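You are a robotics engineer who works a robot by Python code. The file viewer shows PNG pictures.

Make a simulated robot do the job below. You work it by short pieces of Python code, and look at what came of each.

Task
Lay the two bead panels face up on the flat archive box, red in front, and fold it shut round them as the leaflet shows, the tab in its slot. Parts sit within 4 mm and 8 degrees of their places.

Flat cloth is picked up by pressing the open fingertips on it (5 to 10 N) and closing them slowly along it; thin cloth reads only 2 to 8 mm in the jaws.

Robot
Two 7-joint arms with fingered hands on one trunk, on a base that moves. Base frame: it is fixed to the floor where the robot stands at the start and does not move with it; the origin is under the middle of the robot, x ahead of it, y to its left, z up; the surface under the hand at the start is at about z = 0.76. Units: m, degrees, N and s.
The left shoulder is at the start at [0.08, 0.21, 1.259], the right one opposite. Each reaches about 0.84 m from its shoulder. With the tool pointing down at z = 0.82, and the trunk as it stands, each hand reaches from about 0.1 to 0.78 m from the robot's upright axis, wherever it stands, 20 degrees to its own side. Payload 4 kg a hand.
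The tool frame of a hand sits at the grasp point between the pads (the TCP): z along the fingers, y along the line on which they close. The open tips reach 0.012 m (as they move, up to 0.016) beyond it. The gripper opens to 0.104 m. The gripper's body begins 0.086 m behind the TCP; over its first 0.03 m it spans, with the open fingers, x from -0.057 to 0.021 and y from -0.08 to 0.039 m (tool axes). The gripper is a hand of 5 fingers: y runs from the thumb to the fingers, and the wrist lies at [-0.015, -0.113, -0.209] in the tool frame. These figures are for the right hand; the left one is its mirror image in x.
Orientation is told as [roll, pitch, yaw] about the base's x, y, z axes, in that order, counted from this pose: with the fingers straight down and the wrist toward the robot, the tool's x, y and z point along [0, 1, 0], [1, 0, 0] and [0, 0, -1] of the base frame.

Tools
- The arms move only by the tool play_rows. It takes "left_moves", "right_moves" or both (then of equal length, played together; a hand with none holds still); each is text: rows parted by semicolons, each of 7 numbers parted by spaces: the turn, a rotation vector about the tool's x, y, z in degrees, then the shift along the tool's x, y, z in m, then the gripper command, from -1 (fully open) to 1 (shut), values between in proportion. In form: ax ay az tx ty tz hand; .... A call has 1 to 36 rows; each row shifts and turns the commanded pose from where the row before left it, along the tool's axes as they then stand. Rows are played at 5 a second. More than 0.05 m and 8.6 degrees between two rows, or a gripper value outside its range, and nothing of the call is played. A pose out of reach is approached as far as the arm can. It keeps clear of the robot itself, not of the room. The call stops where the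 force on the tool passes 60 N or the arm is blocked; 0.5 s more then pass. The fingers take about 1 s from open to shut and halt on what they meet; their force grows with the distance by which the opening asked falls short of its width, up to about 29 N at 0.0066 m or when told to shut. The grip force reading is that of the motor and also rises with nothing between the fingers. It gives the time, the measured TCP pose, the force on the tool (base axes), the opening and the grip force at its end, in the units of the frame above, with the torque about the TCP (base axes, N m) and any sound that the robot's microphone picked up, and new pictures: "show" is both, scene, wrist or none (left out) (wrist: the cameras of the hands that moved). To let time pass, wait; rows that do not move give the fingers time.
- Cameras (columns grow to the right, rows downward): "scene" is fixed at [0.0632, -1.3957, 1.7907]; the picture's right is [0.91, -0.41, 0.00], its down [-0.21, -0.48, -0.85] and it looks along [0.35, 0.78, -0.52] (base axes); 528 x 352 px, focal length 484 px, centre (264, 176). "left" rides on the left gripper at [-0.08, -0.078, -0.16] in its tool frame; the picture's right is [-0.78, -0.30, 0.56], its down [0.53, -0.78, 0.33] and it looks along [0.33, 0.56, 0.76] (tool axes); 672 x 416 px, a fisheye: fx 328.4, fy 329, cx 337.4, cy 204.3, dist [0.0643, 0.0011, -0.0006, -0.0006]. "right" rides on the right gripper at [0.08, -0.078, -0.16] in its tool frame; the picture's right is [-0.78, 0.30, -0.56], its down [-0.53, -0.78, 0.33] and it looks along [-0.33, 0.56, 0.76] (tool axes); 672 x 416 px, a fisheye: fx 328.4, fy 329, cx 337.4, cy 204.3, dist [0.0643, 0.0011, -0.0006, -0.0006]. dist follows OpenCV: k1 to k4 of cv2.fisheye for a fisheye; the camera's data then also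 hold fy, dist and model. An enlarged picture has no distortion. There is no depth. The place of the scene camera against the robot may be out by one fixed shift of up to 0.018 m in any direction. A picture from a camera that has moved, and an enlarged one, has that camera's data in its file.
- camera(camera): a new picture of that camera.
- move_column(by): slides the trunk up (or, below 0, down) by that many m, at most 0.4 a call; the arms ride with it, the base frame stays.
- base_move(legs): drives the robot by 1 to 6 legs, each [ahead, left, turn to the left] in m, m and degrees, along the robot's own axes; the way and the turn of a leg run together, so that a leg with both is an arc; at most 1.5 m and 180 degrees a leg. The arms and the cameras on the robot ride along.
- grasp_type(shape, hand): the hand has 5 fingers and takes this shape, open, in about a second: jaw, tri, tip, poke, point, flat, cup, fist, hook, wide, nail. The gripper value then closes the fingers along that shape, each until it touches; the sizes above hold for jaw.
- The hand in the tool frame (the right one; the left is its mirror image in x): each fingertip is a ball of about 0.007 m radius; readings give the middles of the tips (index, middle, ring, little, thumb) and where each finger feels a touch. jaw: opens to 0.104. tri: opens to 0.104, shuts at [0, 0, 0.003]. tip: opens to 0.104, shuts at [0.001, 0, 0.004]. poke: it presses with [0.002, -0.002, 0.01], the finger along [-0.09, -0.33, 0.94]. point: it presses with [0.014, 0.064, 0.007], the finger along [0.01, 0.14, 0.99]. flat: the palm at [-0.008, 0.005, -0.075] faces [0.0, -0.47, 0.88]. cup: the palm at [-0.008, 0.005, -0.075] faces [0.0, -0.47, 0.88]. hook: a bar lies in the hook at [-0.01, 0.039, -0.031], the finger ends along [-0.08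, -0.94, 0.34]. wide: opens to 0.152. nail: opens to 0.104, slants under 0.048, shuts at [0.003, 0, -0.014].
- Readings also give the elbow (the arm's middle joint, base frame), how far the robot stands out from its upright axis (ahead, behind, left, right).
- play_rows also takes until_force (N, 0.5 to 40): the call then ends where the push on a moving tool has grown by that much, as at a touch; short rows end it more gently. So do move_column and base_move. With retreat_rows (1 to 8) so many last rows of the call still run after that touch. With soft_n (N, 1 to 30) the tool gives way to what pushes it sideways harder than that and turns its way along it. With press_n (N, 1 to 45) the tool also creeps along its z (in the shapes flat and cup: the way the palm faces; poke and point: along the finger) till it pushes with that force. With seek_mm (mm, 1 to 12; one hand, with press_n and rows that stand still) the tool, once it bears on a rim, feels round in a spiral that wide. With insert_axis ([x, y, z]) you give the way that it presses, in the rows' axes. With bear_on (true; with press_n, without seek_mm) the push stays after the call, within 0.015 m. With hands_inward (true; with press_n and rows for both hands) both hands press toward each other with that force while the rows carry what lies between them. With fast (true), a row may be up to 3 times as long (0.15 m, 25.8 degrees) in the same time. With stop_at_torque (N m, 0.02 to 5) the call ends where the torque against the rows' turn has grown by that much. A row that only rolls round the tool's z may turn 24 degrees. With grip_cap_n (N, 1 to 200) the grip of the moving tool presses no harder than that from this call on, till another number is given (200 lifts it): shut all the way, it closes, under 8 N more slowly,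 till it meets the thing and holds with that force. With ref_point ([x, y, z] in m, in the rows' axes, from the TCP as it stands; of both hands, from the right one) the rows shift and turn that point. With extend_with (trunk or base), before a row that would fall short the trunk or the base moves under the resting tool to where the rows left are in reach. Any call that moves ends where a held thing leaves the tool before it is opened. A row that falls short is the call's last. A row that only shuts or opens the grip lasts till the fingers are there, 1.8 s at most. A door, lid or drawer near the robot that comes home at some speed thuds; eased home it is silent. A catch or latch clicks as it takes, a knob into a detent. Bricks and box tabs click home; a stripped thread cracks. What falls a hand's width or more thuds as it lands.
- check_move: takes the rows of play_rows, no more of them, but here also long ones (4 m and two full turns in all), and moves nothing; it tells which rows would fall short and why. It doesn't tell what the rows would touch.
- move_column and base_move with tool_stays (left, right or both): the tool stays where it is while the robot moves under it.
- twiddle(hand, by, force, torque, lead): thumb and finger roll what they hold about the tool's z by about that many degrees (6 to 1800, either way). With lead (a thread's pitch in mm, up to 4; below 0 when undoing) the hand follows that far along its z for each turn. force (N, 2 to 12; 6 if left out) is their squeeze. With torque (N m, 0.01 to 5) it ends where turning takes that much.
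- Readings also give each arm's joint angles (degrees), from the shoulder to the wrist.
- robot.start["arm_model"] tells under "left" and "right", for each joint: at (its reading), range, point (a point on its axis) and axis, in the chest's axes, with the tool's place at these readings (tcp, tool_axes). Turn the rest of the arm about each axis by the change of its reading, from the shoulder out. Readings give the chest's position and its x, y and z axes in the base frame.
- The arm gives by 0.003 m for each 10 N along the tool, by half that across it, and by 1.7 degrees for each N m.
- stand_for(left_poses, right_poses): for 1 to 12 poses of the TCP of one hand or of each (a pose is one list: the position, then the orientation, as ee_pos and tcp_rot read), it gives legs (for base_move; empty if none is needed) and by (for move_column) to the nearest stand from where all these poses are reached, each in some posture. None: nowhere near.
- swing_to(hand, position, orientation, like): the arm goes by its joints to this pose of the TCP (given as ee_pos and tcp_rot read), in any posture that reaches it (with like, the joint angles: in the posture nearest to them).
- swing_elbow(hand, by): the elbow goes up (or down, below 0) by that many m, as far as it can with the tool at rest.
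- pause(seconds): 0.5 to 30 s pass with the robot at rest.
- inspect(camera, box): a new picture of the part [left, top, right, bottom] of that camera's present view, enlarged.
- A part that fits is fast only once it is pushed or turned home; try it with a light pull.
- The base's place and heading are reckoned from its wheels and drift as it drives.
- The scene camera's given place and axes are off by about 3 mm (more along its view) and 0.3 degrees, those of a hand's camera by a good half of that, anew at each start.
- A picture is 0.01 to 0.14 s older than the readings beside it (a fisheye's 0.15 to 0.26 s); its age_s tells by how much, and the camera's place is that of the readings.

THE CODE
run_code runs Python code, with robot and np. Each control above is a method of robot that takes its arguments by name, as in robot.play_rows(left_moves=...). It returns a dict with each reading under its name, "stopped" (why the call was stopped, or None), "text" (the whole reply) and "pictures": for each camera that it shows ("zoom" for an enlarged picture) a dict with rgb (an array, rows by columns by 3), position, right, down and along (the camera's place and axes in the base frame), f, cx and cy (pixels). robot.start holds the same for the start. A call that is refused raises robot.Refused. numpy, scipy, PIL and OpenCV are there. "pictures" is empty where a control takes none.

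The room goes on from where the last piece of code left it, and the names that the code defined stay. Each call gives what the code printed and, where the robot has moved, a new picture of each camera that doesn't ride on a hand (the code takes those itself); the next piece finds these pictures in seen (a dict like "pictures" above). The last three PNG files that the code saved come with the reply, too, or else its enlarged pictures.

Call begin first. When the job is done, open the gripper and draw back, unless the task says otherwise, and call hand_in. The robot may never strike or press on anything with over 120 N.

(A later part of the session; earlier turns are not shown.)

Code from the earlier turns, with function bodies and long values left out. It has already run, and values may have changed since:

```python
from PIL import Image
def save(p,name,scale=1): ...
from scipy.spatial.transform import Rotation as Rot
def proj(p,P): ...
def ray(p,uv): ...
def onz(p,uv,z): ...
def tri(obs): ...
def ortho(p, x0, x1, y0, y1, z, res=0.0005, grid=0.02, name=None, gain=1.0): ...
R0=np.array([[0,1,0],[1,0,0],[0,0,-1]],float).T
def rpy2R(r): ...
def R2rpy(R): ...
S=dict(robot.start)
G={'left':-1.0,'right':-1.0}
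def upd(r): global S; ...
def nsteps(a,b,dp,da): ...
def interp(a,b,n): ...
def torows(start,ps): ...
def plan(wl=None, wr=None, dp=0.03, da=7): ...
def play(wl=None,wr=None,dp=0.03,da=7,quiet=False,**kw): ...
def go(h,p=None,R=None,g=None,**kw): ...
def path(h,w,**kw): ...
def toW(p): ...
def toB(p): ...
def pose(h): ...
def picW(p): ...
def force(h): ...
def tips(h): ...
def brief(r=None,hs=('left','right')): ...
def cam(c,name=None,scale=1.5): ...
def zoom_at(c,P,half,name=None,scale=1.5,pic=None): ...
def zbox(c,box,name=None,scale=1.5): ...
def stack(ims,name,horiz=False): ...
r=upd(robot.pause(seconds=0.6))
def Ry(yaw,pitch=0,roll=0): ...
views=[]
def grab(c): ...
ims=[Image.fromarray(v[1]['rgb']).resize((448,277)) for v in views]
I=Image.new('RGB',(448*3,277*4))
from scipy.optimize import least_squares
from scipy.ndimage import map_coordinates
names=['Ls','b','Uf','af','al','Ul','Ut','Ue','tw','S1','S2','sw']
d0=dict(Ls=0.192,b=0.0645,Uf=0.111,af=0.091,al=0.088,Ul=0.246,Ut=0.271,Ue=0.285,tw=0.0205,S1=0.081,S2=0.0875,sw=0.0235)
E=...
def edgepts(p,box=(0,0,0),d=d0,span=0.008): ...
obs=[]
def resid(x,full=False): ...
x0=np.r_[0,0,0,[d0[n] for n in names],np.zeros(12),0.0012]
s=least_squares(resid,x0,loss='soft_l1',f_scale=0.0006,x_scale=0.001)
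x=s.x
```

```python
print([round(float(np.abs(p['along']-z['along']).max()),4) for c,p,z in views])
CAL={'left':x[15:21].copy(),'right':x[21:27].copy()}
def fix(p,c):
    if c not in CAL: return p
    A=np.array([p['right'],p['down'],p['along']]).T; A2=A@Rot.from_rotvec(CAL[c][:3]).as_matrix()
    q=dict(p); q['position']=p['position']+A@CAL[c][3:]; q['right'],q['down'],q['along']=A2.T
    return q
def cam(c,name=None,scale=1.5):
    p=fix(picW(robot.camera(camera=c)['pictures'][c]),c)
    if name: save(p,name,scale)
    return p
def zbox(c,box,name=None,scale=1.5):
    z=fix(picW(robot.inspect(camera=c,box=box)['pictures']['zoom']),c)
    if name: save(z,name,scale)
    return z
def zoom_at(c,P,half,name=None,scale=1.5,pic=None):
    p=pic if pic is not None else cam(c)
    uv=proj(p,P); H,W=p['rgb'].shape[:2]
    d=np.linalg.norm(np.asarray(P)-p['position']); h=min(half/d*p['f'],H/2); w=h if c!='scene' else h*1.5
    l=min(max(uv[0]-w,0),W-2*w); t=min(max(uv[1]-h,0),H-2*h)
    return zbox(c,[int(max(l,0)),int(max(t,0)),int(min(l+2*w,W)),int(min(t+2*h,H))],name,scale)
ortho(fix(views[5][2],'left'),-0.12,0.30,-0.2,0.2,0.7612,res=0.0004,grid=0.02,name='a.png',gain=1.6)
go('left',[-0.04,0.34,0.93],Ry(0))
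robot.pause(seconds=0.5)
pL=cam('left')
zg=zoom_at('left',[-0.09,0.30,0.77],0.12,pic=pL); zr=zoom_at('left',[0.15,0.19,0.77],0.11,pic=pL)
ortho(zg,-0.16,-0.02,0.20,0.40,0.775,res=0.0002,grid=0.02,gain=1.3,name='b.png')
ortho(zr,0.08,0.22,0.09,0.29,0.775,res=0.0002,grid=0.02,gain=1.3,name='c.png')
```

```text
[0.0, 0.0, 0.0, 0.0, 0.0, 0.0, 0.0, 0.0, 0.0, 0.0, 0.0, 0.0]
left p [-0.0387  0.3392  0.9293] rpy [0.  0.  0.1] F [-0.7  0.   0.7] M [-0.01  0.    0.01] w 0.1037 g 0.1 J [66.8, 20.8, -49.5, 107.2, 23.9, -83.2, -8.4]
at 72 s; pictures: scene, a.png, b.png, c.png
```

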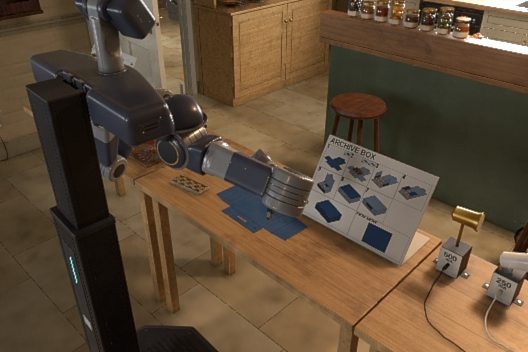

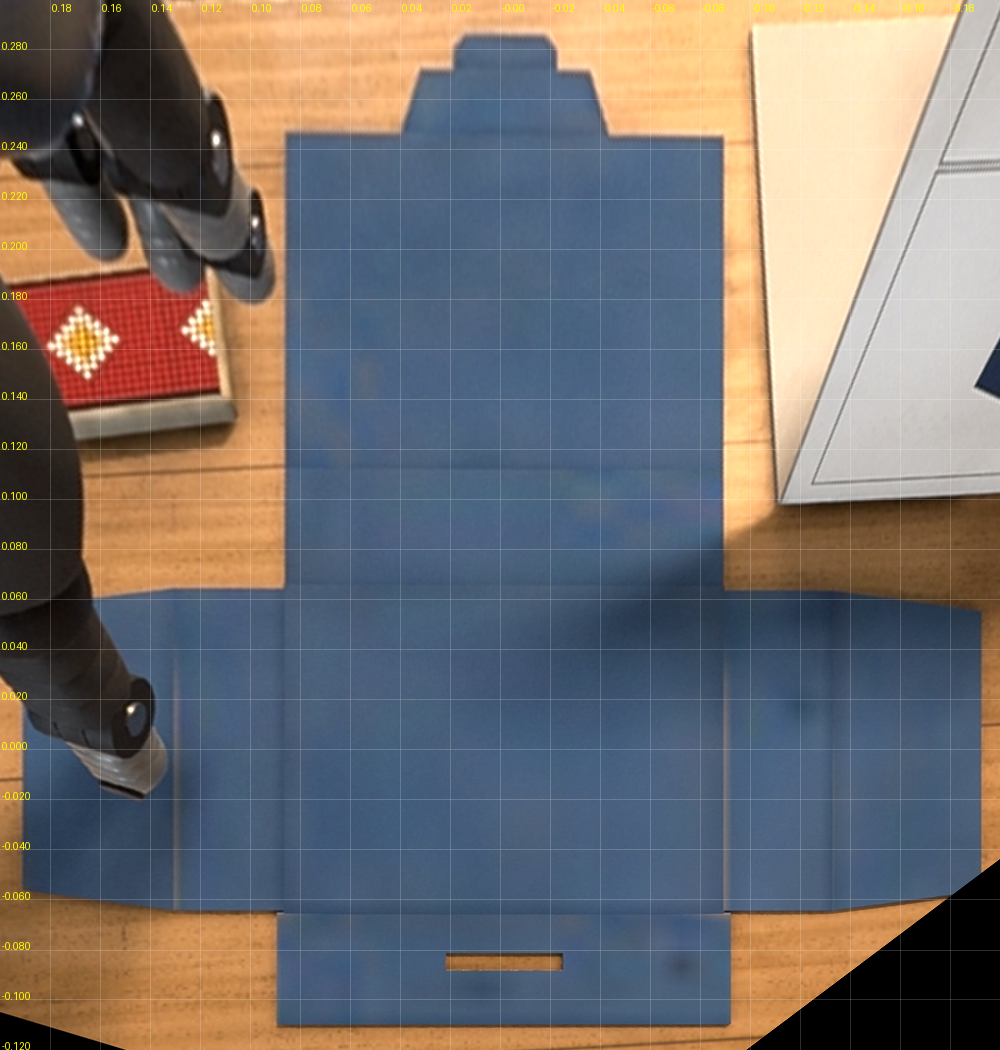

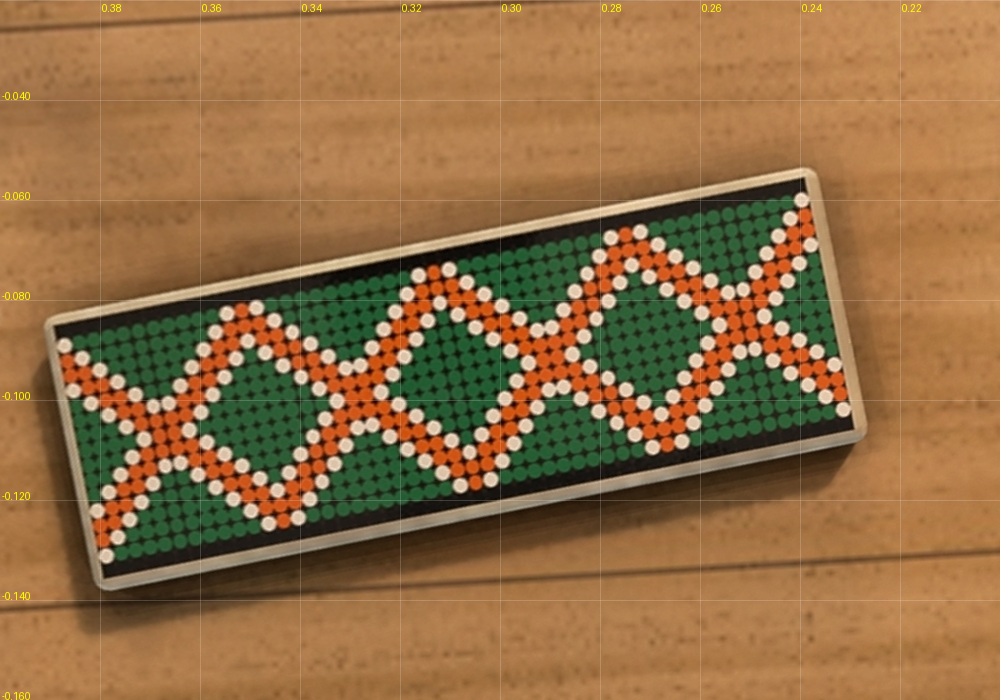

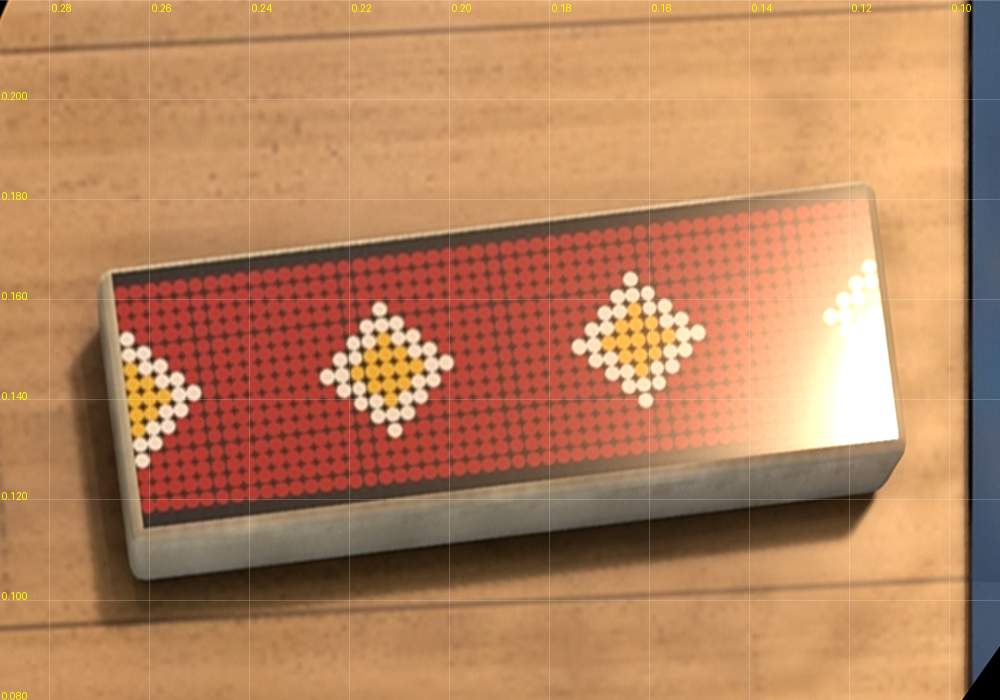

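```python
P3=[((-0.110,0.091,0),(158,447)),((-0.110,-0.091,0),(277,734)),((0.247,0.088,0),(727,445)),((0.247,-0.088,0),(817,720)),((0.112,0.088,0),(516,449)),((0.112,-0.088,0),(614,723)),
((-0.0655,0.091,0),(233,447)),((-0.0655,-0.091,0),(345,733)),((-0.0565,0.088,0.104),(399,288)),((0.0565,0.088,0.104),(585,286)),((-0.0565,-0.089,0.104),(507,579)),((0.0565,-0.089,0.104),(684,577)),((-0.0645,-0.089,0.044),(411,667)),((0.0645,-0.089,0.044),(601,666)),((0.0645,0.088,0.044),(501,383)),((-0.0645,0.088,0.044),(301,384))]
M=[]
for X,(u,v) in P3:
    X=np.r_[np.array(X)*10,1]; u/=500; v/=500
    M+= [np.r_[X,0*X,-u*X],np.r_[0*X,X,-v*X]]
Pm=np.linalg.svd(np.array(M))[2][-1].reshape(3,4)
def lp(X):
    h=Pm@np.r_[np.array(X)*10,1]; return h[:2]/h[2]*500
print([np.round(lp(X)-uv,1) for X,uv in P3])
def linv(uv,z): return least_squares(lambda q:lp([q[0],q[1],z])-uv,[0,0]).x
for nm,uv,z in [('red bottom FL',(249,464),0),('red bottom FR',(351,713),0),('red diamond1',(347,534),0.014),('red diamond2',(379,615),0.014),('red top FL',(269,446),0.014),('red top BL',(361,444),0.014),('green top FL',(371,444),0.014),('green top BL',(456,441),0.014),('green X2',(447,537),0.014),('green X1',(423,470),0.014)]: print(nm,linv(uv,z))
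r=upd(robot.grasp_type(shape='tri',hand='left')); G['left']=-1
go('left',[0.149,0.189,0.86],Ry(6.5),g=-0.5)
go('left',g=-0.5)
print(S['left_fingertips'])
robot.pause(seconds=0.5)
pL=cam('left','a.png'); zr=zoom_at('left',[0.15,0.19,0.77],0.11,pic=pL)
ortho(zr,0.08,0.22,0.09,0.29,0.774,res=0.0002,grid=0.02,gain=1.3,name='c.png')
```

```text
[array([2.3, 1. ]), array([ 0.7, -0.1]), array([-0.2,  0.8]), array([-0.5,  0.4]), array([-1.6, -0.5]), array([-0.9,  0.8]), array([-1.8,  0.1]), array([ 0.5, -0.3]), array([1.3, 0.2]), array([-1.2,  0.3]), array([0.1, 0.7]), array([-1.4,  0.2]), array([-3.1,  0.2]), array([ 4.7, -1.9]), array([ 4. , -1.6]), array([-2.7, -0.2])]
red bottom FL [-0.0586  0.0806]
red bottom FR [-0.0568 -0.078 ]
red diamond1 [-0.0321  0.0237]
red diamond2 [-0.0317 -0.0277]
red top FL [-0.0595  0.0785]
red top BL [-0.0014  0.079 ]
green top FL [0.0048 0.0789]
green top BL [0.0589 0.0801]
green X2 [0.0308 0.021 ]
green X1 [0.0314 0.0626]
left p [0.1478 0.1922 0.8604] rpy [-0.1 -0.2  6.4] F [-0.5  0.4  0.2] M [-0.02  0.02  0.01] w 0.0759 g 0.0 J [21.5, 44.4, -49.7, 61.8, 13.7, -60.8, 31.9]
left p [0.1482 0.1923 0.8602] rpy [-0.1 -0.2  6.4] F [0.3 0.3 0.1] M [-0.01 -0.03 -0.05] w 0.0759 g 0.0 J [21.5, 44.3, -49.7, 61.8, 13.7, -60.7, 31.9]
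   > left_mean force: [0.25, -0.11, -0.28]
   > right_mean force: [-0.01, -0.66, -0.03]
[[-0.009, 0.0462, 0.0038], [0.0084, 0.0466, 0.0042], [0.0242, -0.0078, -0.0561], [0.036, -0.0079, -0.0606], [0.0005, -0.047, 0.0028]]
at 76 s; pictures: scene, a.png, c.png
```

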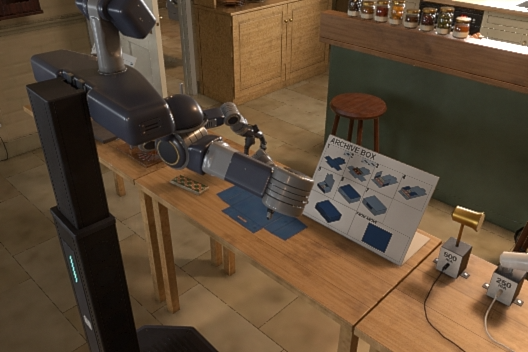

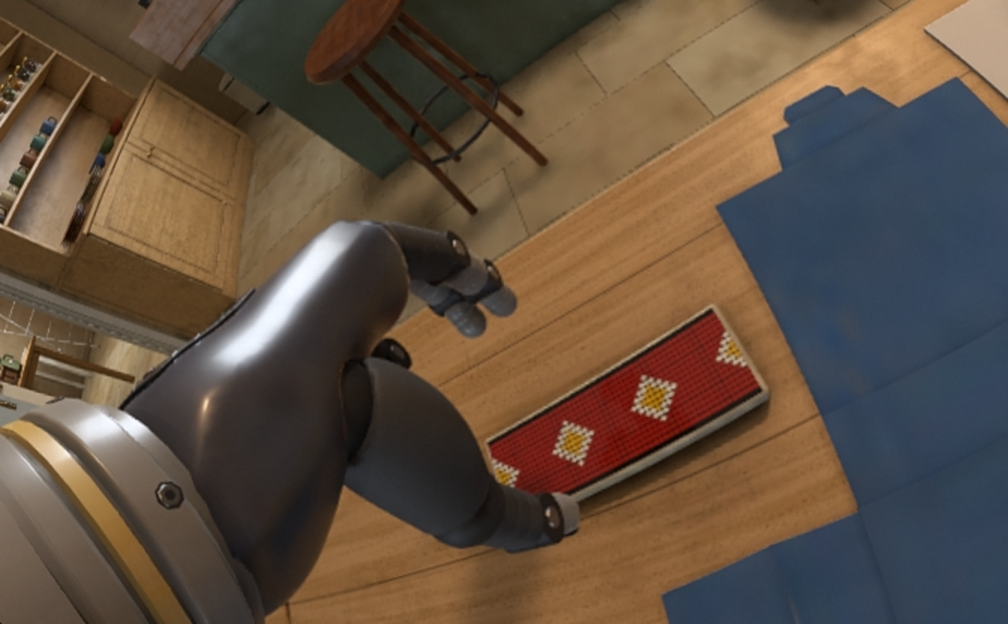

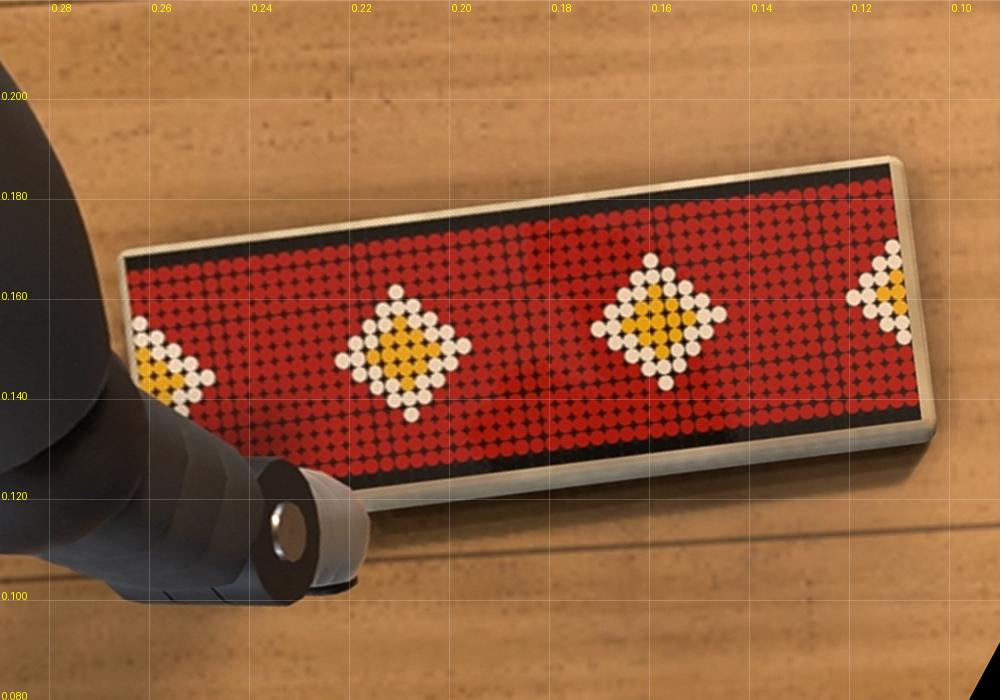

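```python
def goto(h,p,R=None,g=None,tol=0.0007,quiet=False,**kw):
    R=pose(h)[1] if R is None else R
    r=go(h,p,R,g,quiet=True,**kw)
    for i in range(2):
        if r['stopped']: break
        q,Q=pose(h)
        if np.linalg.norm(q-p)<tol and np.degrees(Rot.from_matrix(Q.T@R).magnitude())<0.4: break
        r=go(h,p,R,g,quiet=True)
    if not quiet: brief(r,[h])
    return r
goto('left',[0.1535,0.186,0.79],Ry(6.7),g=-0.5)
r=go('left',[0.1535,0.186,0.755],Ry(6.7),dp=0.002,until_force=1.5)
print(tips('left'))
pL=cam('left','a.png')
```

```text
left p [0.1507 0.1874 0.7908] rpy [0.1 0.  6.7] F [-0.3  0.5 -0.1] M [-0.02  0.03 -0.01] w 0.0759 g 0.0 J [16.7, 42.5, -49.2, 49.1, 11.1, -48.9, 34.2]
left p [0.1518 0.1853 0.785 ] rpy [0.1 0.  6.7] F [-0.3 -0.1  0.6] M [ 0.04 -0.01 -0.01] w 0.0755 g 0.1 J [16.2, 42.4, -49.1, 47.7, 10.9, -47.7, 34.4]
   > left_touch: [-, [0.0125, 0.0471, 0.011], -, -, -]
   > stopped in row 6 (left hand): the force on the tool changed by as much as was asked; the commanded pose now lies on the row's line, as far along as the tool got
[[0.1988 0.1818 0.7812]
 [0.1952 0.1998 0.7811]
 [0.1413 0.2083 0.8411]
 [0.1398 0.22   0.8457]
 [0.1051 0.1803 0.7822]]
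at 79 s; pictures: scene, a.png
```

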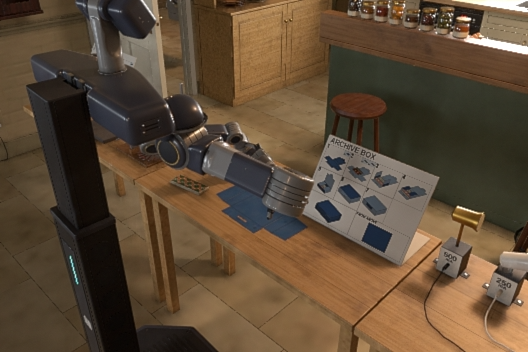

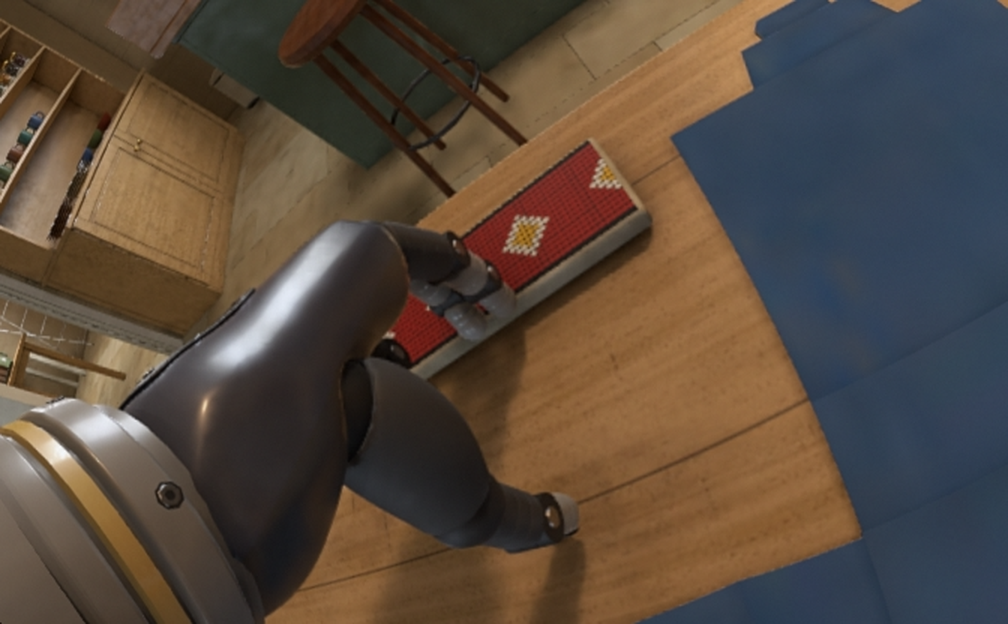

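```python
pL=cam('left')
ortho(pL,0.05,0.32,0.03,0.33,0.774,res=0.0003,grid=0.02,gain=1.3,name='a.png')
print(pL['position'],pose('left'),proj(pL,tips('left'))*1.5)
zoom_at('scene',[0.15,0.19,0.77],0.15,'b.png',2)
zoom_at('right',[0.15,0.19,0.77],0.15,'c.png')
```

```text
[0.0857 0.0927 0.9446] (array([0.1518, 0.1853, 0.785 ]), array([[-0.1167,  0.9932, -0.0002],
       [ 0.9932,  0.1167,  0.0017],
       [ 0.0017,  0.    , -1.    ]])) [[499.8088 303.2821]
 [469.8515 327.6413]
 [363.9067 425.999 ]
 [331.383  438.6407]
 [552.873  517.1934]]
at 79 s; pictures: a.png, b.png, c.png
```

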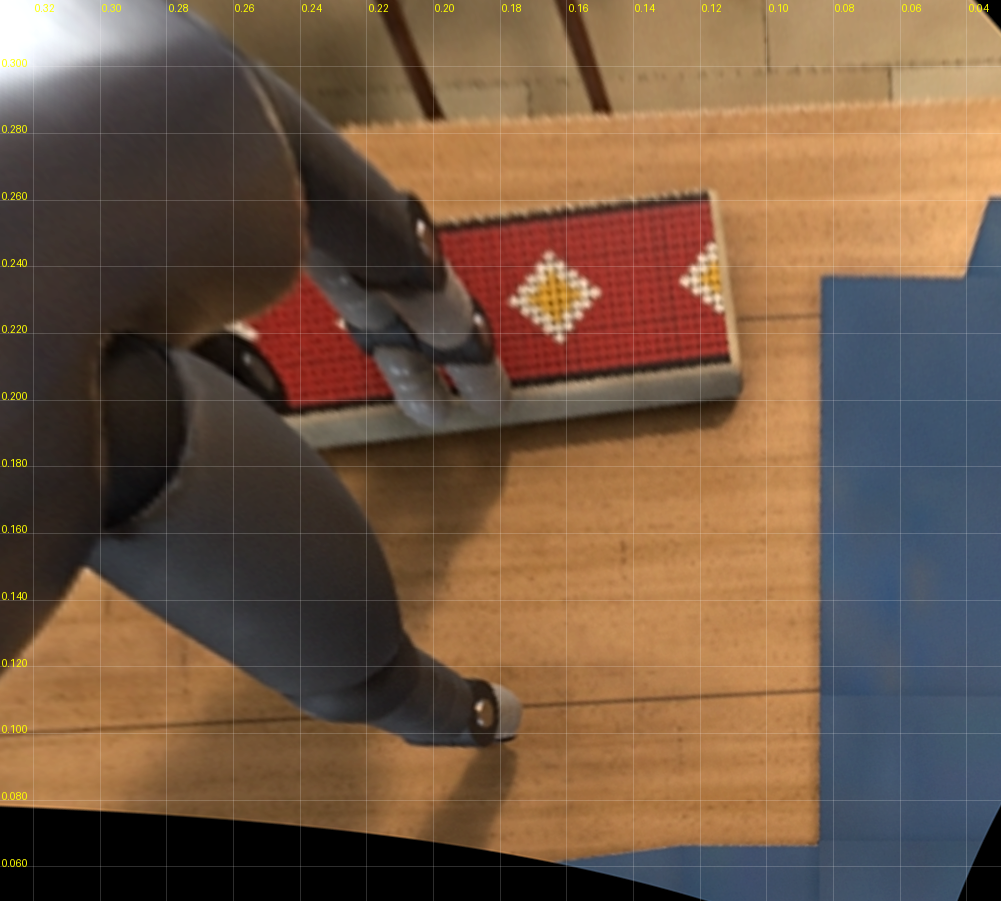

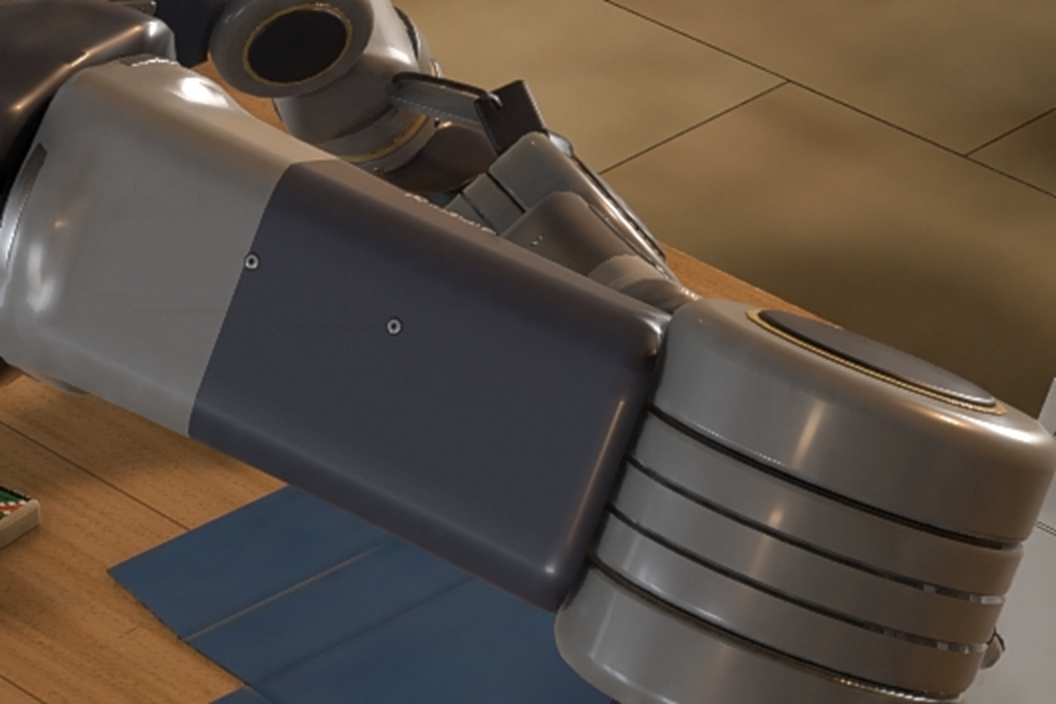

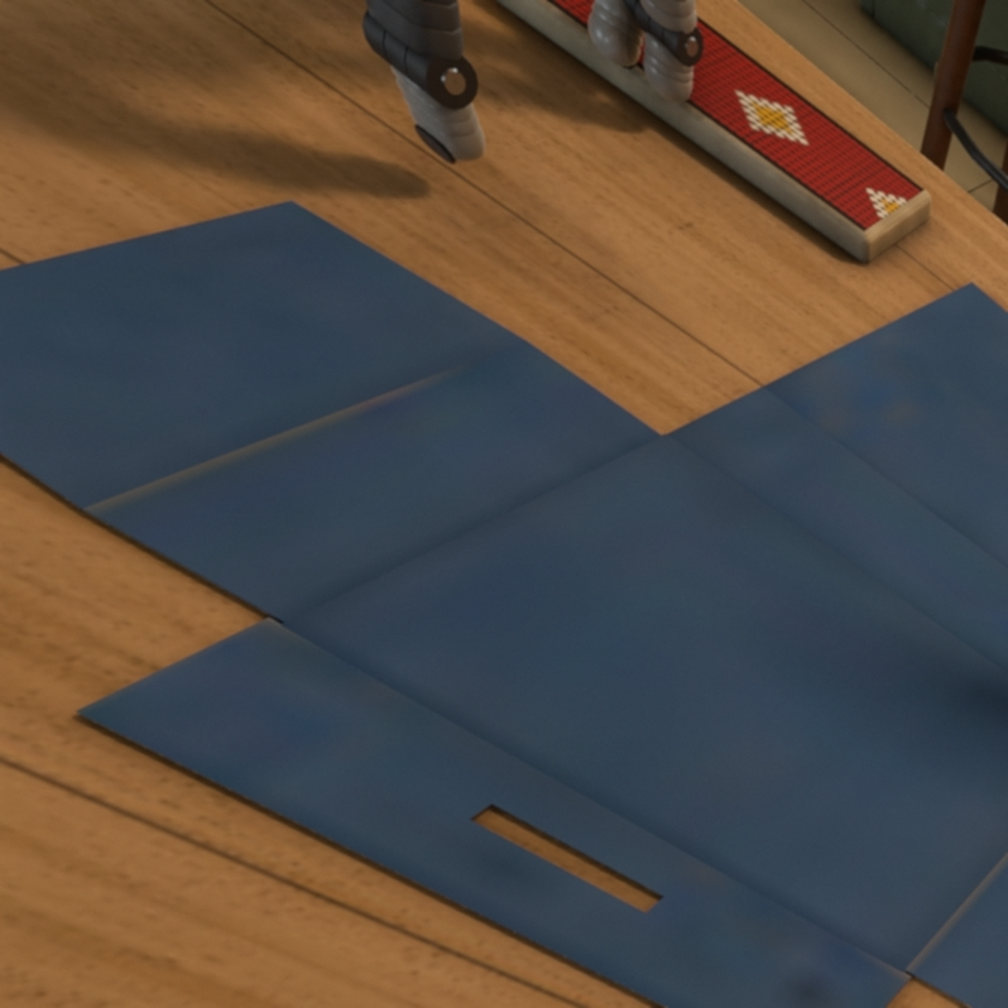

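```python
go('left',[0.152,0.186,0.82],Ry(6.7))
goto('left',[0.225,0.188,0.825],Ry(6.7))
robot.pause(seconds=0.5)
pL=cam('left','a.png'); zr=zoom_at('left',[0.228,0.19,0.77],0.11,pic=pL)
ortho(zr,0.16,0.30,0.09,0.29,0.774,res=0.0002,grid=0.02,gain=1.3,name='c.png')
```

```text
left p [0.151  0.1859 0.8205] rpy [0.  0.  6.7] F [ 0.1  0.8 -1.3] M [0.02 0.   0.  ] w 0.0755 g 0.0 J [18.1, 42.9, -48.3, 54.5, 11.5, -54.2, 32.9]
left p [0.2253 0.188  0.8253] rpy [-0.3 -0.1  6.5] F [ 0.1 -0.6  0.4] M [ 0.01  0.02 -0.02] w 0.0755 g 0.1 J [5.5, 58.1, -42.9, 24.0, 20.7, -41.7, 26.3]
at 84 s; pictures: scene, a.png, c.png
```

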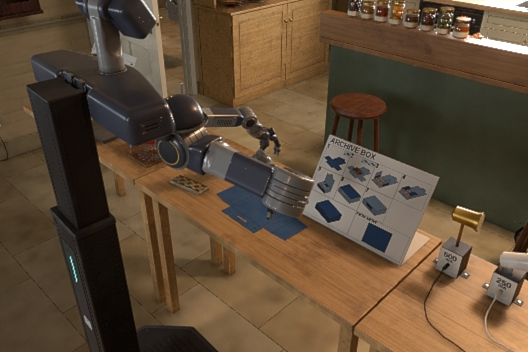

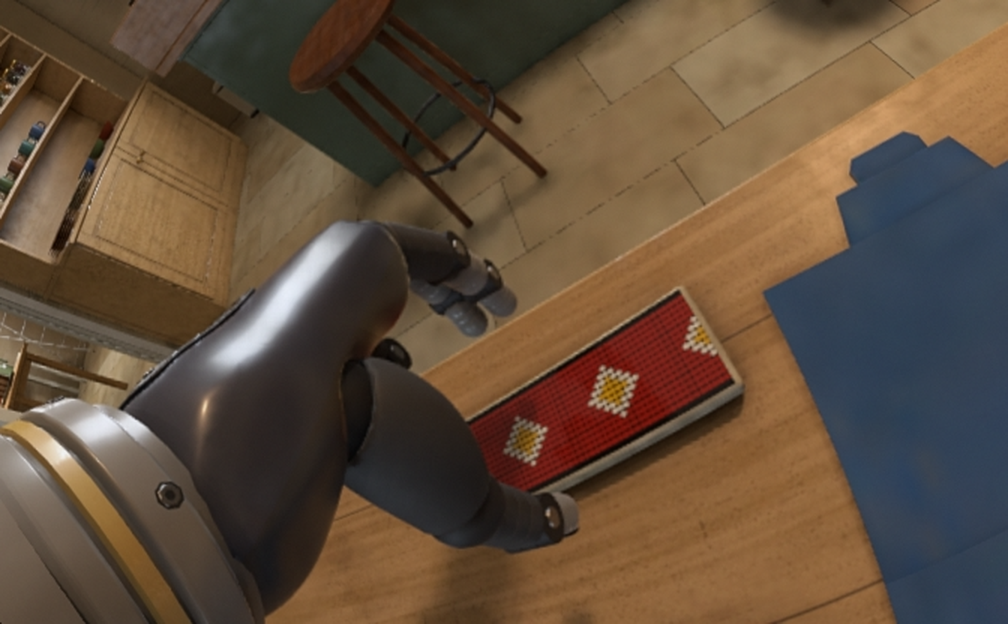

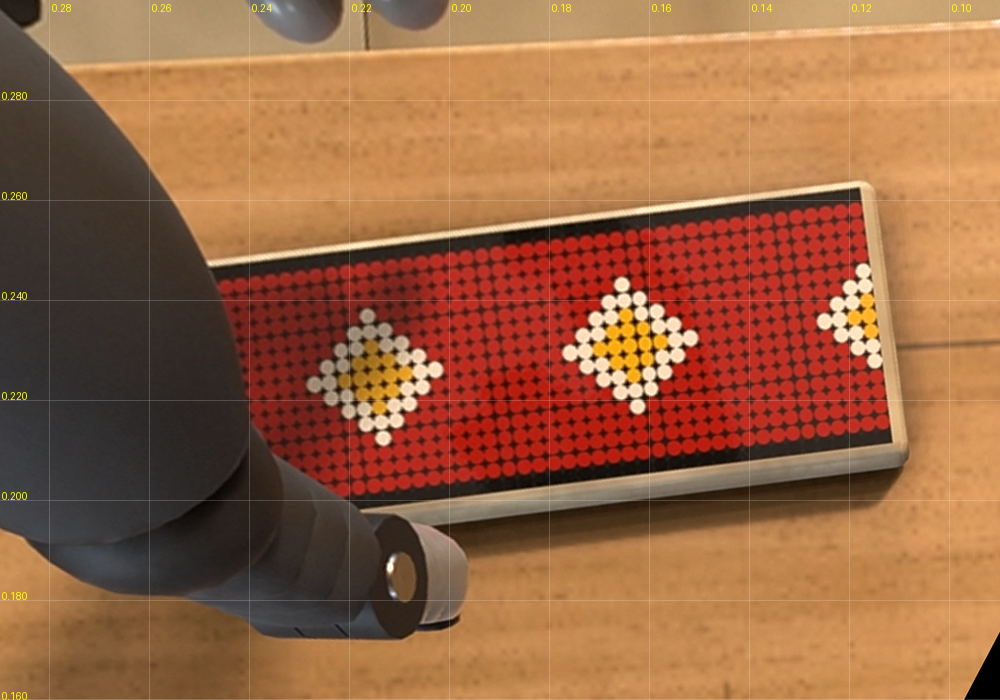

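```python
r=upd(robot.move_column(by=-0.05,tool_stays='both')); brief(r)
goto('left',[0.228,0.191,0.80],Ry(6.7),g=-0.5)
r=go('left',[0.228,0.191,0.760],Ry(6.7),dp=0.002,until_force=1.5)
print(tips('left'))
pL=cam('left','a.png')
```

```text
left p [0.2255 0.1886 0.8245] rpy [-0.4 -0.2  6.5] F [-0.5  0.4 -0.4] M [-0.01  0.    0.03] w 0.0755 g 0.1 J [9.4, 59.2, -45.0, 34.3, 21.6, -50.9, 27.3]
right p [-0.1015 -0.2242  0.9302] rpy [ 0.1 -0.3  0.3] F [-0.3  0.5  0.2] M [-0.01  0.01  0.01] w 0.1027 g 0.0 J [73.9, 92.0, -111.7, 128.6, 39.9, -55.1, 73.4]
left p [0.228  0.1903 0.7997] rpy [-0.2  0.1  7.1] F [ 0.  -0.5  0.7] M [-0.04  0.01 -0.01] w 0.0755 g 0.1 J [7.1, 59.2, -44.4, 27.7, 21.6, -45.9, 27.2]
left p [0.2276 0.19   0.7726] rpy [ 0.3 -0.5  7. ] F [-0.1  0.3  0.3] M [-0.01 -0.02 -0.01] w 0.0756 g 0.0 J [4.5, 59.1, -44.1, 21.1, 21.1, -40.0, 27.3]
   > left_touch: [-, [0.0131, 0.0455, 0.0123], -, -, -]
   > stopped in row 16 (left hand): the force on the tool changed by as much as was asked; the commanded pose now lies on the row's line, as far along as the tool got
[[0.2745 0.1867 0.7692]
 [0.2722 0.2046 0.7697]
 [0.2164 0.2127 0.8288]
 [0.2148 0.2244 0.8333]
 [0.1809 0.1848 0.7694]]
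at 91 s; pictures: scene, a.png
```

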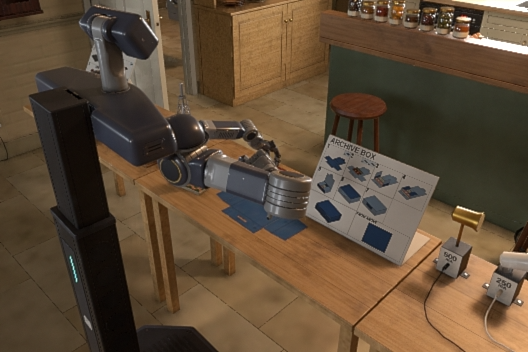

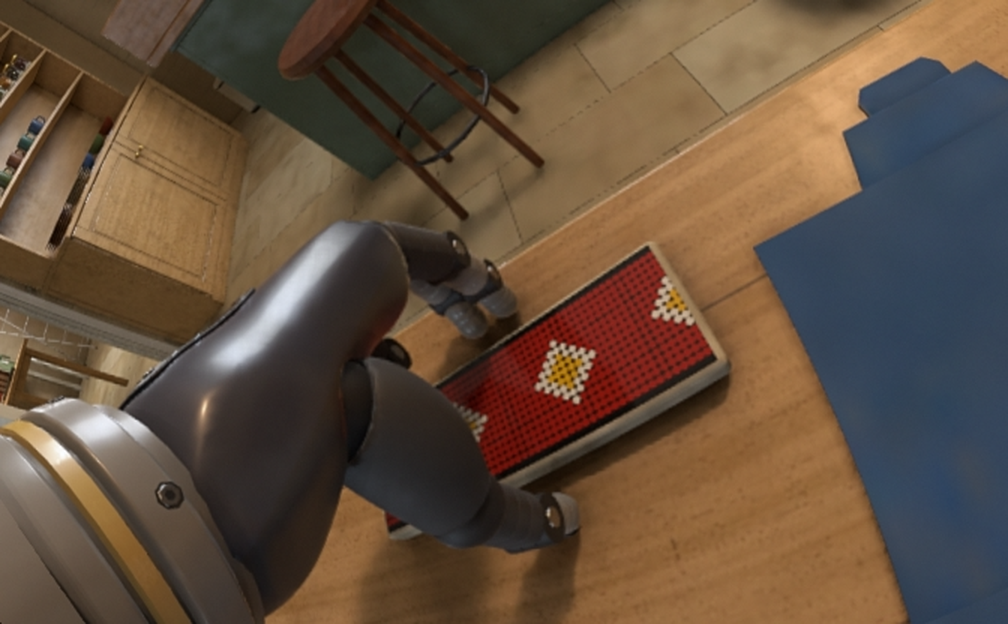

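```python
p,R=pose('left')
go('left',p+[0,0,0.0007],R,quiet=True)
r=go('left',g=1,grip_cap_n=12); r=go('left',g=1)
print(S['left_fingertips'])
p,R=pose('left'); pick_z=p[2]
r=go('left',p+[0,0,0.04],R,dp=0.008)
pL=cam('left','a.png')
```

```text
left p [0.2283 0.1898 0.7726] rpy [ 0.3 -0.4  7. ] F [-0.5 -0.3  0.2] M [ 0.01  0.02 -0.02] w 0.0515 g 11.9 J [4.7, 59.1, -44.0, 21.4, 21.1, -40.3, 27.2]
   > left_mean force: [0.01, 0.09, -0.02]
   > left_touch: [[-0.0087, 0.0285, 0.0044], [0.0094, 0.0283, 0.004], -, -, [0.0001, -0.029, 0.003]]
   > right_mean force: [-0.16, 0.01, -0.05]
left p [0.2284 0.1898 0.7728] rpy [ 0.2 -0.4  7. ] F [ 0.6 -0.1 -0.7] M [0.01 0.03 0.01] w 0.0505 g 11.8 J [4.6, 59.1, -44.0, 21.3, 21.2, -40.3, 27.1]
   > left_mean force: [-0.26, -0.06, 0.07]
   > left_touch: [[-0.0077, 0.0276, 0.0047], [0.0072, 0.0284, 0.0039], -, -, [-0.0001, -0.0294, 0.0034]]
   > right_mean force: [-0.25, -0.19, 0.32]
[[-0.0078, 0.032, 0.0043], [0.0078, 0.0332, 0.0045], [0.0254, -0.0066, -0.0629], [0.0359, -0.0072, -0.0677], [0.0004, -0.0335, 0.0028]]
left p [0.2295 0.1892 0.8141] rpy [ 0.3 -0.5  6.6] F [ 0.3  0.9 -1.2] M [-0.01 -0.02  0.02] w 0.0505 g 11.9 J [7.7, 59.4, -43.7, 30.4, 20.5, -48.1, 26.8]
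   > left_touch: [[-0.0086, 0.028, 0.0036], [0.0097, 0.0279, 0.0041], -, -, [0.0003, -0.0297, 0.0036]]
at 95 s; pictures: scene, a.png
```

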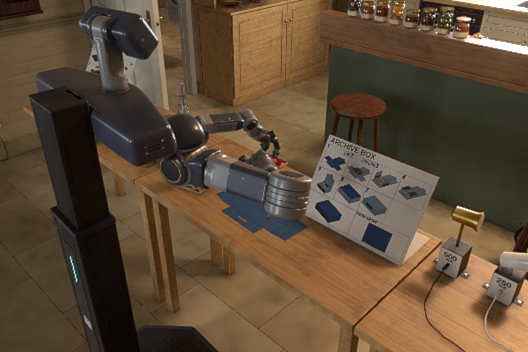

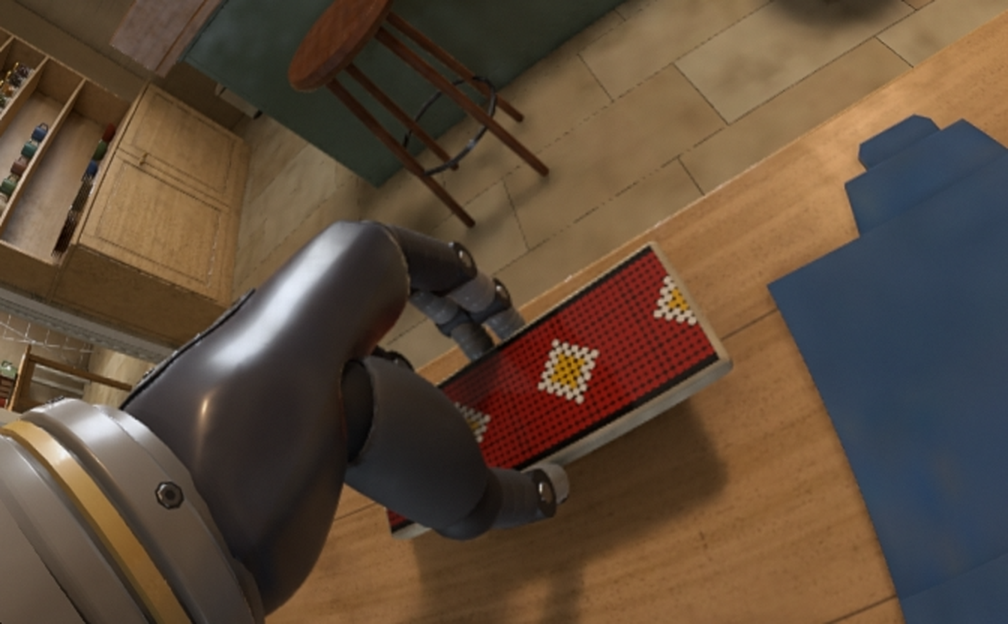

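```python
path('left',[([0.15,0.12,0.83],Ry(4)),([-0.031,0.0,0.82],Ry(0))],dp=0.02)
goto('left',[-0.031,-0.0015,0.779],Ry(-0.2))
robot.pause(seconds=0.5)
pL=cam('left','a.png'); z=zoom_at('left',[-0.02,-0.03,0.77],0.13,pic=pL)
A=ortho(z,-0.12,0.08,-0.12,0.12,0.7612,res=0.0003,grid=0.02,gain=1.4); B=ortho(z,-0.12,0.08,-0.12,0.12,pose('left')[0][2]+0.0015,res=0.0003,grid=0.02,gain=1.4)
stack([A,B],'b.png',True)
pR=cam('right'); z=zoom_at('right',[-0.02,-0.0,0.77],0.13,pic=pR)
A=ortho(z,-0.12,0.08,-0.12,0.12,0.7612,res=0.0003,grid=0.02,gain=1.4); B=ortho(z,-0.12,0.08,-0.12,0.12,pose('left')[0][2]+0.0015,res=0.0003,grid=0.02,gain=1.4)
stack([A,B],'c.png',True)
```

```text
left p [-0.0293 -0.0014  0.8199] rpy [-0.2  0.   0.1] F [ 0.2 -0.2 -1.8] M [ 0.01 -0.01  0.  ] w 0.0504 g 12.0 J [6.7, 26.8, -58.5, 90.8, -6.4, -82.0, 53.6]
   > left_touch: [[-0.0091, 0.0284, 0.0035], [0.0089, 0.0277, 0.0035], -, -, [0.0017, -0.0292, 0.0025]]
left p [-0.0318 -0.0022  0.7801] rpy [ 0.   0.1 -0.4] F [-0.7  0.3 -0.9] M [ 0.02 -0.03 -0.02] w 0.0504 g 11.9 J [7.9, 24.2, -61.0, 85.8, -8.7, -75.4, 55.4]
   > left_touch: [[-0.0095, 0.0281, 0.0039], [0.0085, 0.0275, 0.0041], -, -, [0.0004, -0.0293, 0.0025]]
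at 102 s; pictures: scene, a.png, b.png, c.png
```

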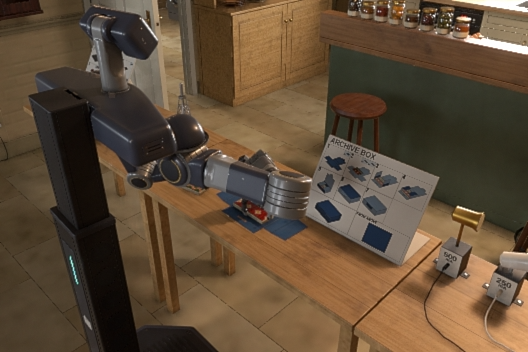

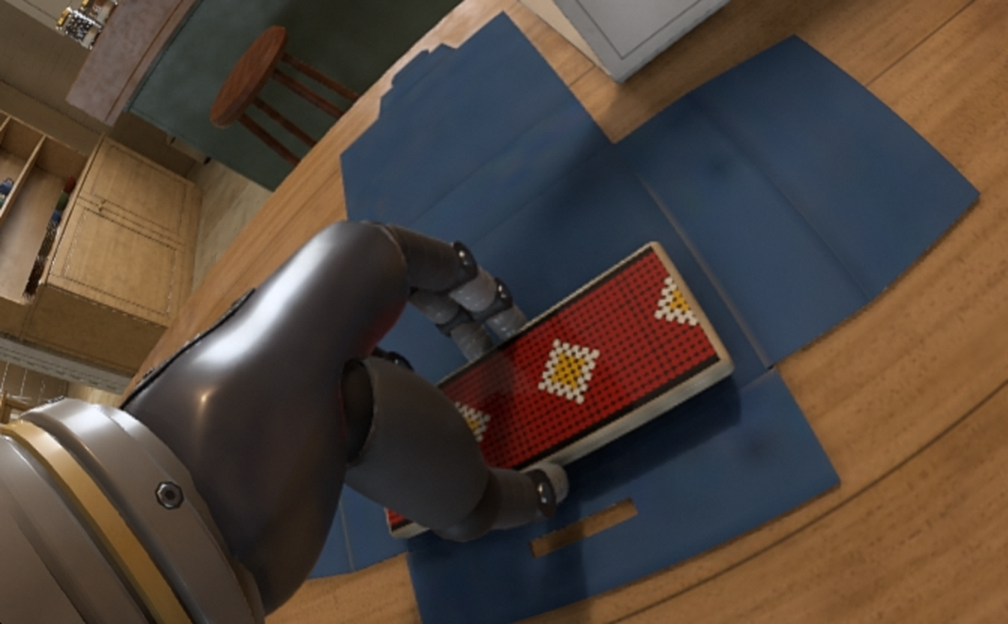

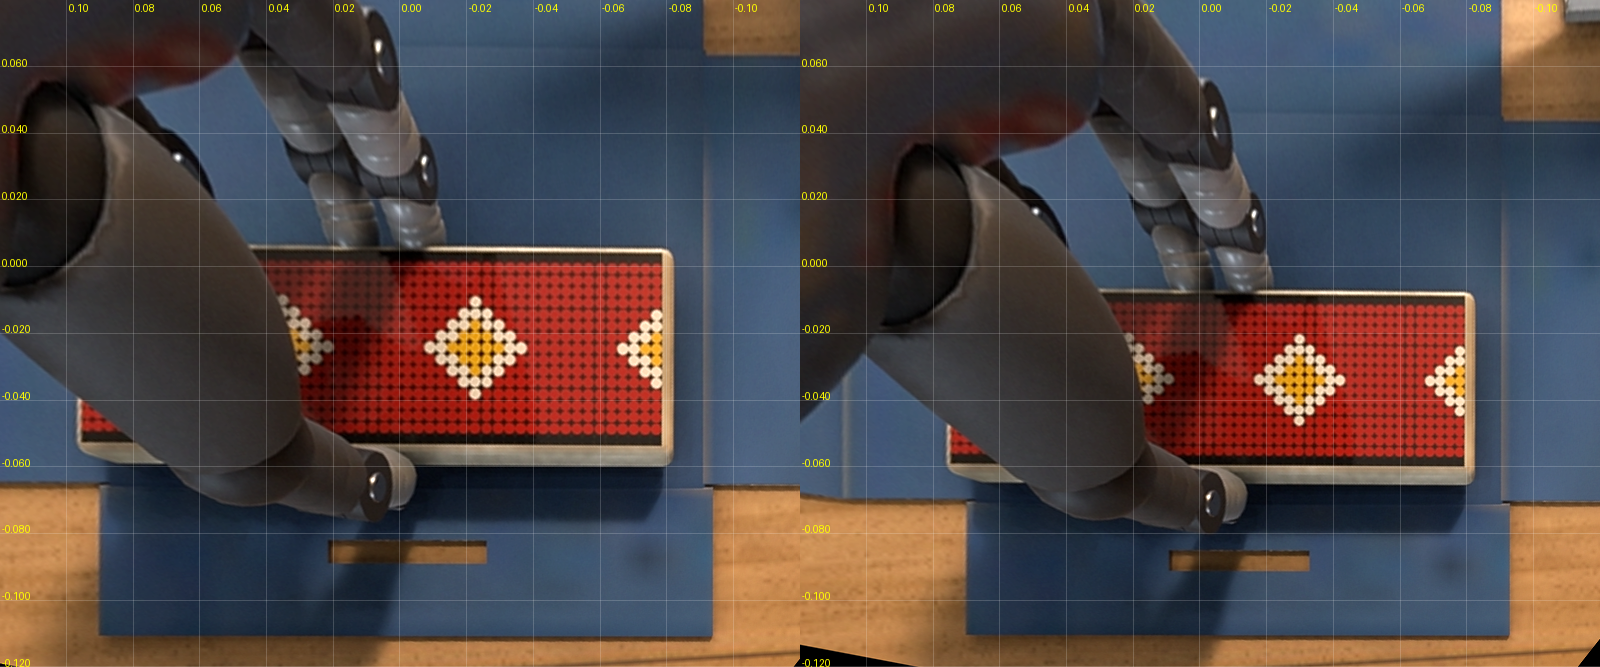

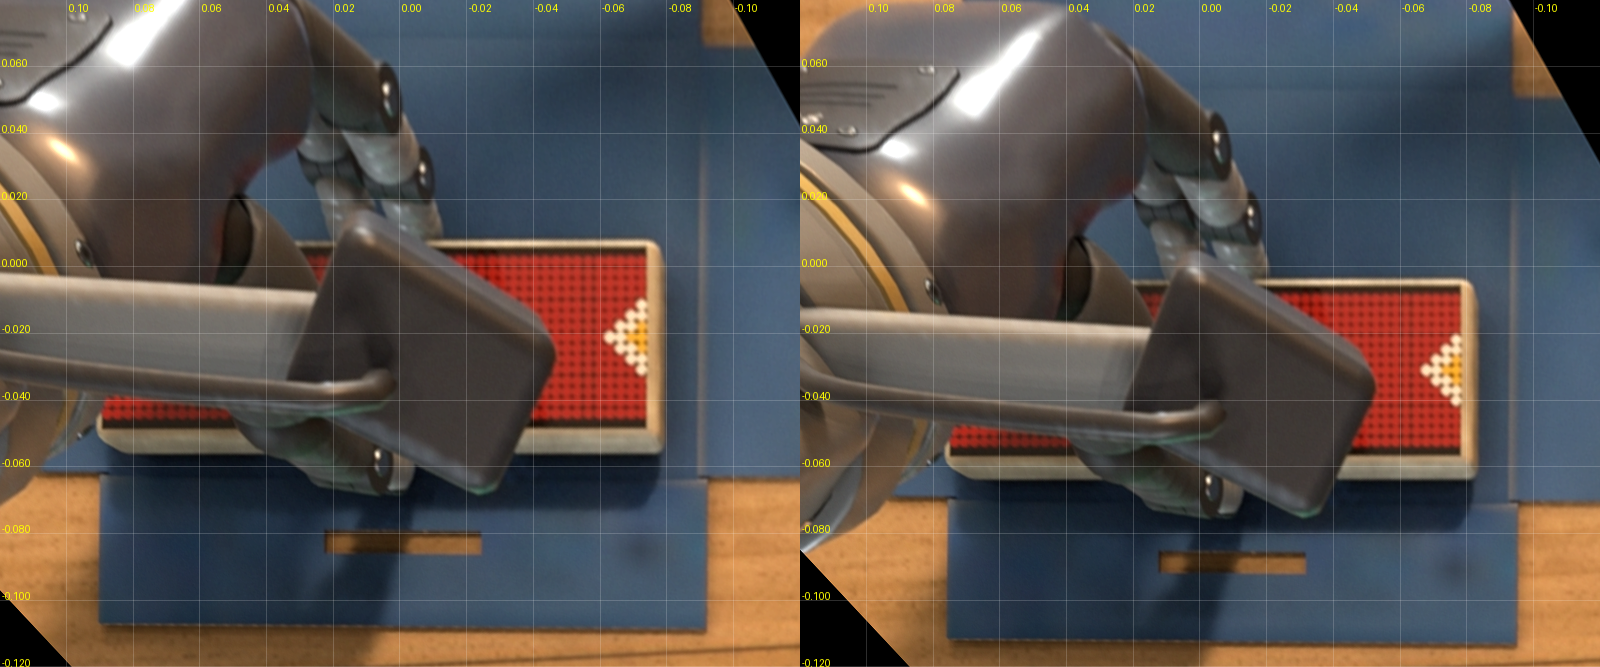

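```python
p,R=pose('left')
tgt=p+[0.0031,0.0013,0]
goto('left',tgt,Ry(-0.2),tol=0.0004)
r=go('left',[tgt[0],tgt[1],0.768],Ry(-0.2),dp=0.001,until_force=2.0)
pL=cam('left'); z=zoom_at('left',[-0.02,-0.03,0.77],0.13,pic=pL)
A=ortho(z,-0.12,0.08,-0.12,0.12,0.7612,res=0.0003,grid=0.02,gain=1.4); B=ortho(z,-0.12,0.08,-0.12,0.12,0.7752,res=0.0003,grid=0.02,gain=1.4)
stack([A,B],'b.png',True)
```

```text
left p [-0.0281 -0.0012  0.7792] rpy [ 0.5  0.2 -0.1] F [-0.1 -0.7 -1.1] M [ 0.03 -0.01  0.  ] w 0.0504 g 11.7 J [7.2, 24.8, -60.6, 84.8, -8.8, -75.6, 55.8]
   > left_touch: [[-0.009, 0.0282, 0.004], [0.0093, 0.028, 0.0045], -, -, [-0.0005, -0.0291, 0.0032]]
left p [-0.0277 -0.0009  0.7728] rpy [ 0.2 -0.2  0. ] F [-0.2 -0.2  0. ] M [-0.04 -0.05  0.03] w 0.0505 g 12.4 J [7.5, 24.2, -60.7, 84.4, -9.5, -74.3, 56.0]
   > left_touch: [[-0.009, 0.0277, 0.0033], [0.0084, 0.028, 0.0038], -, -, [0.0004, -0.0286, 0.0029]]
   > stopped in row 9 (left hand): the force on the tool changed by as much as was asked; the commanded pose now lies on the row's line, as far along as the tool got
at 106 s; pictures: scene, b.png
```

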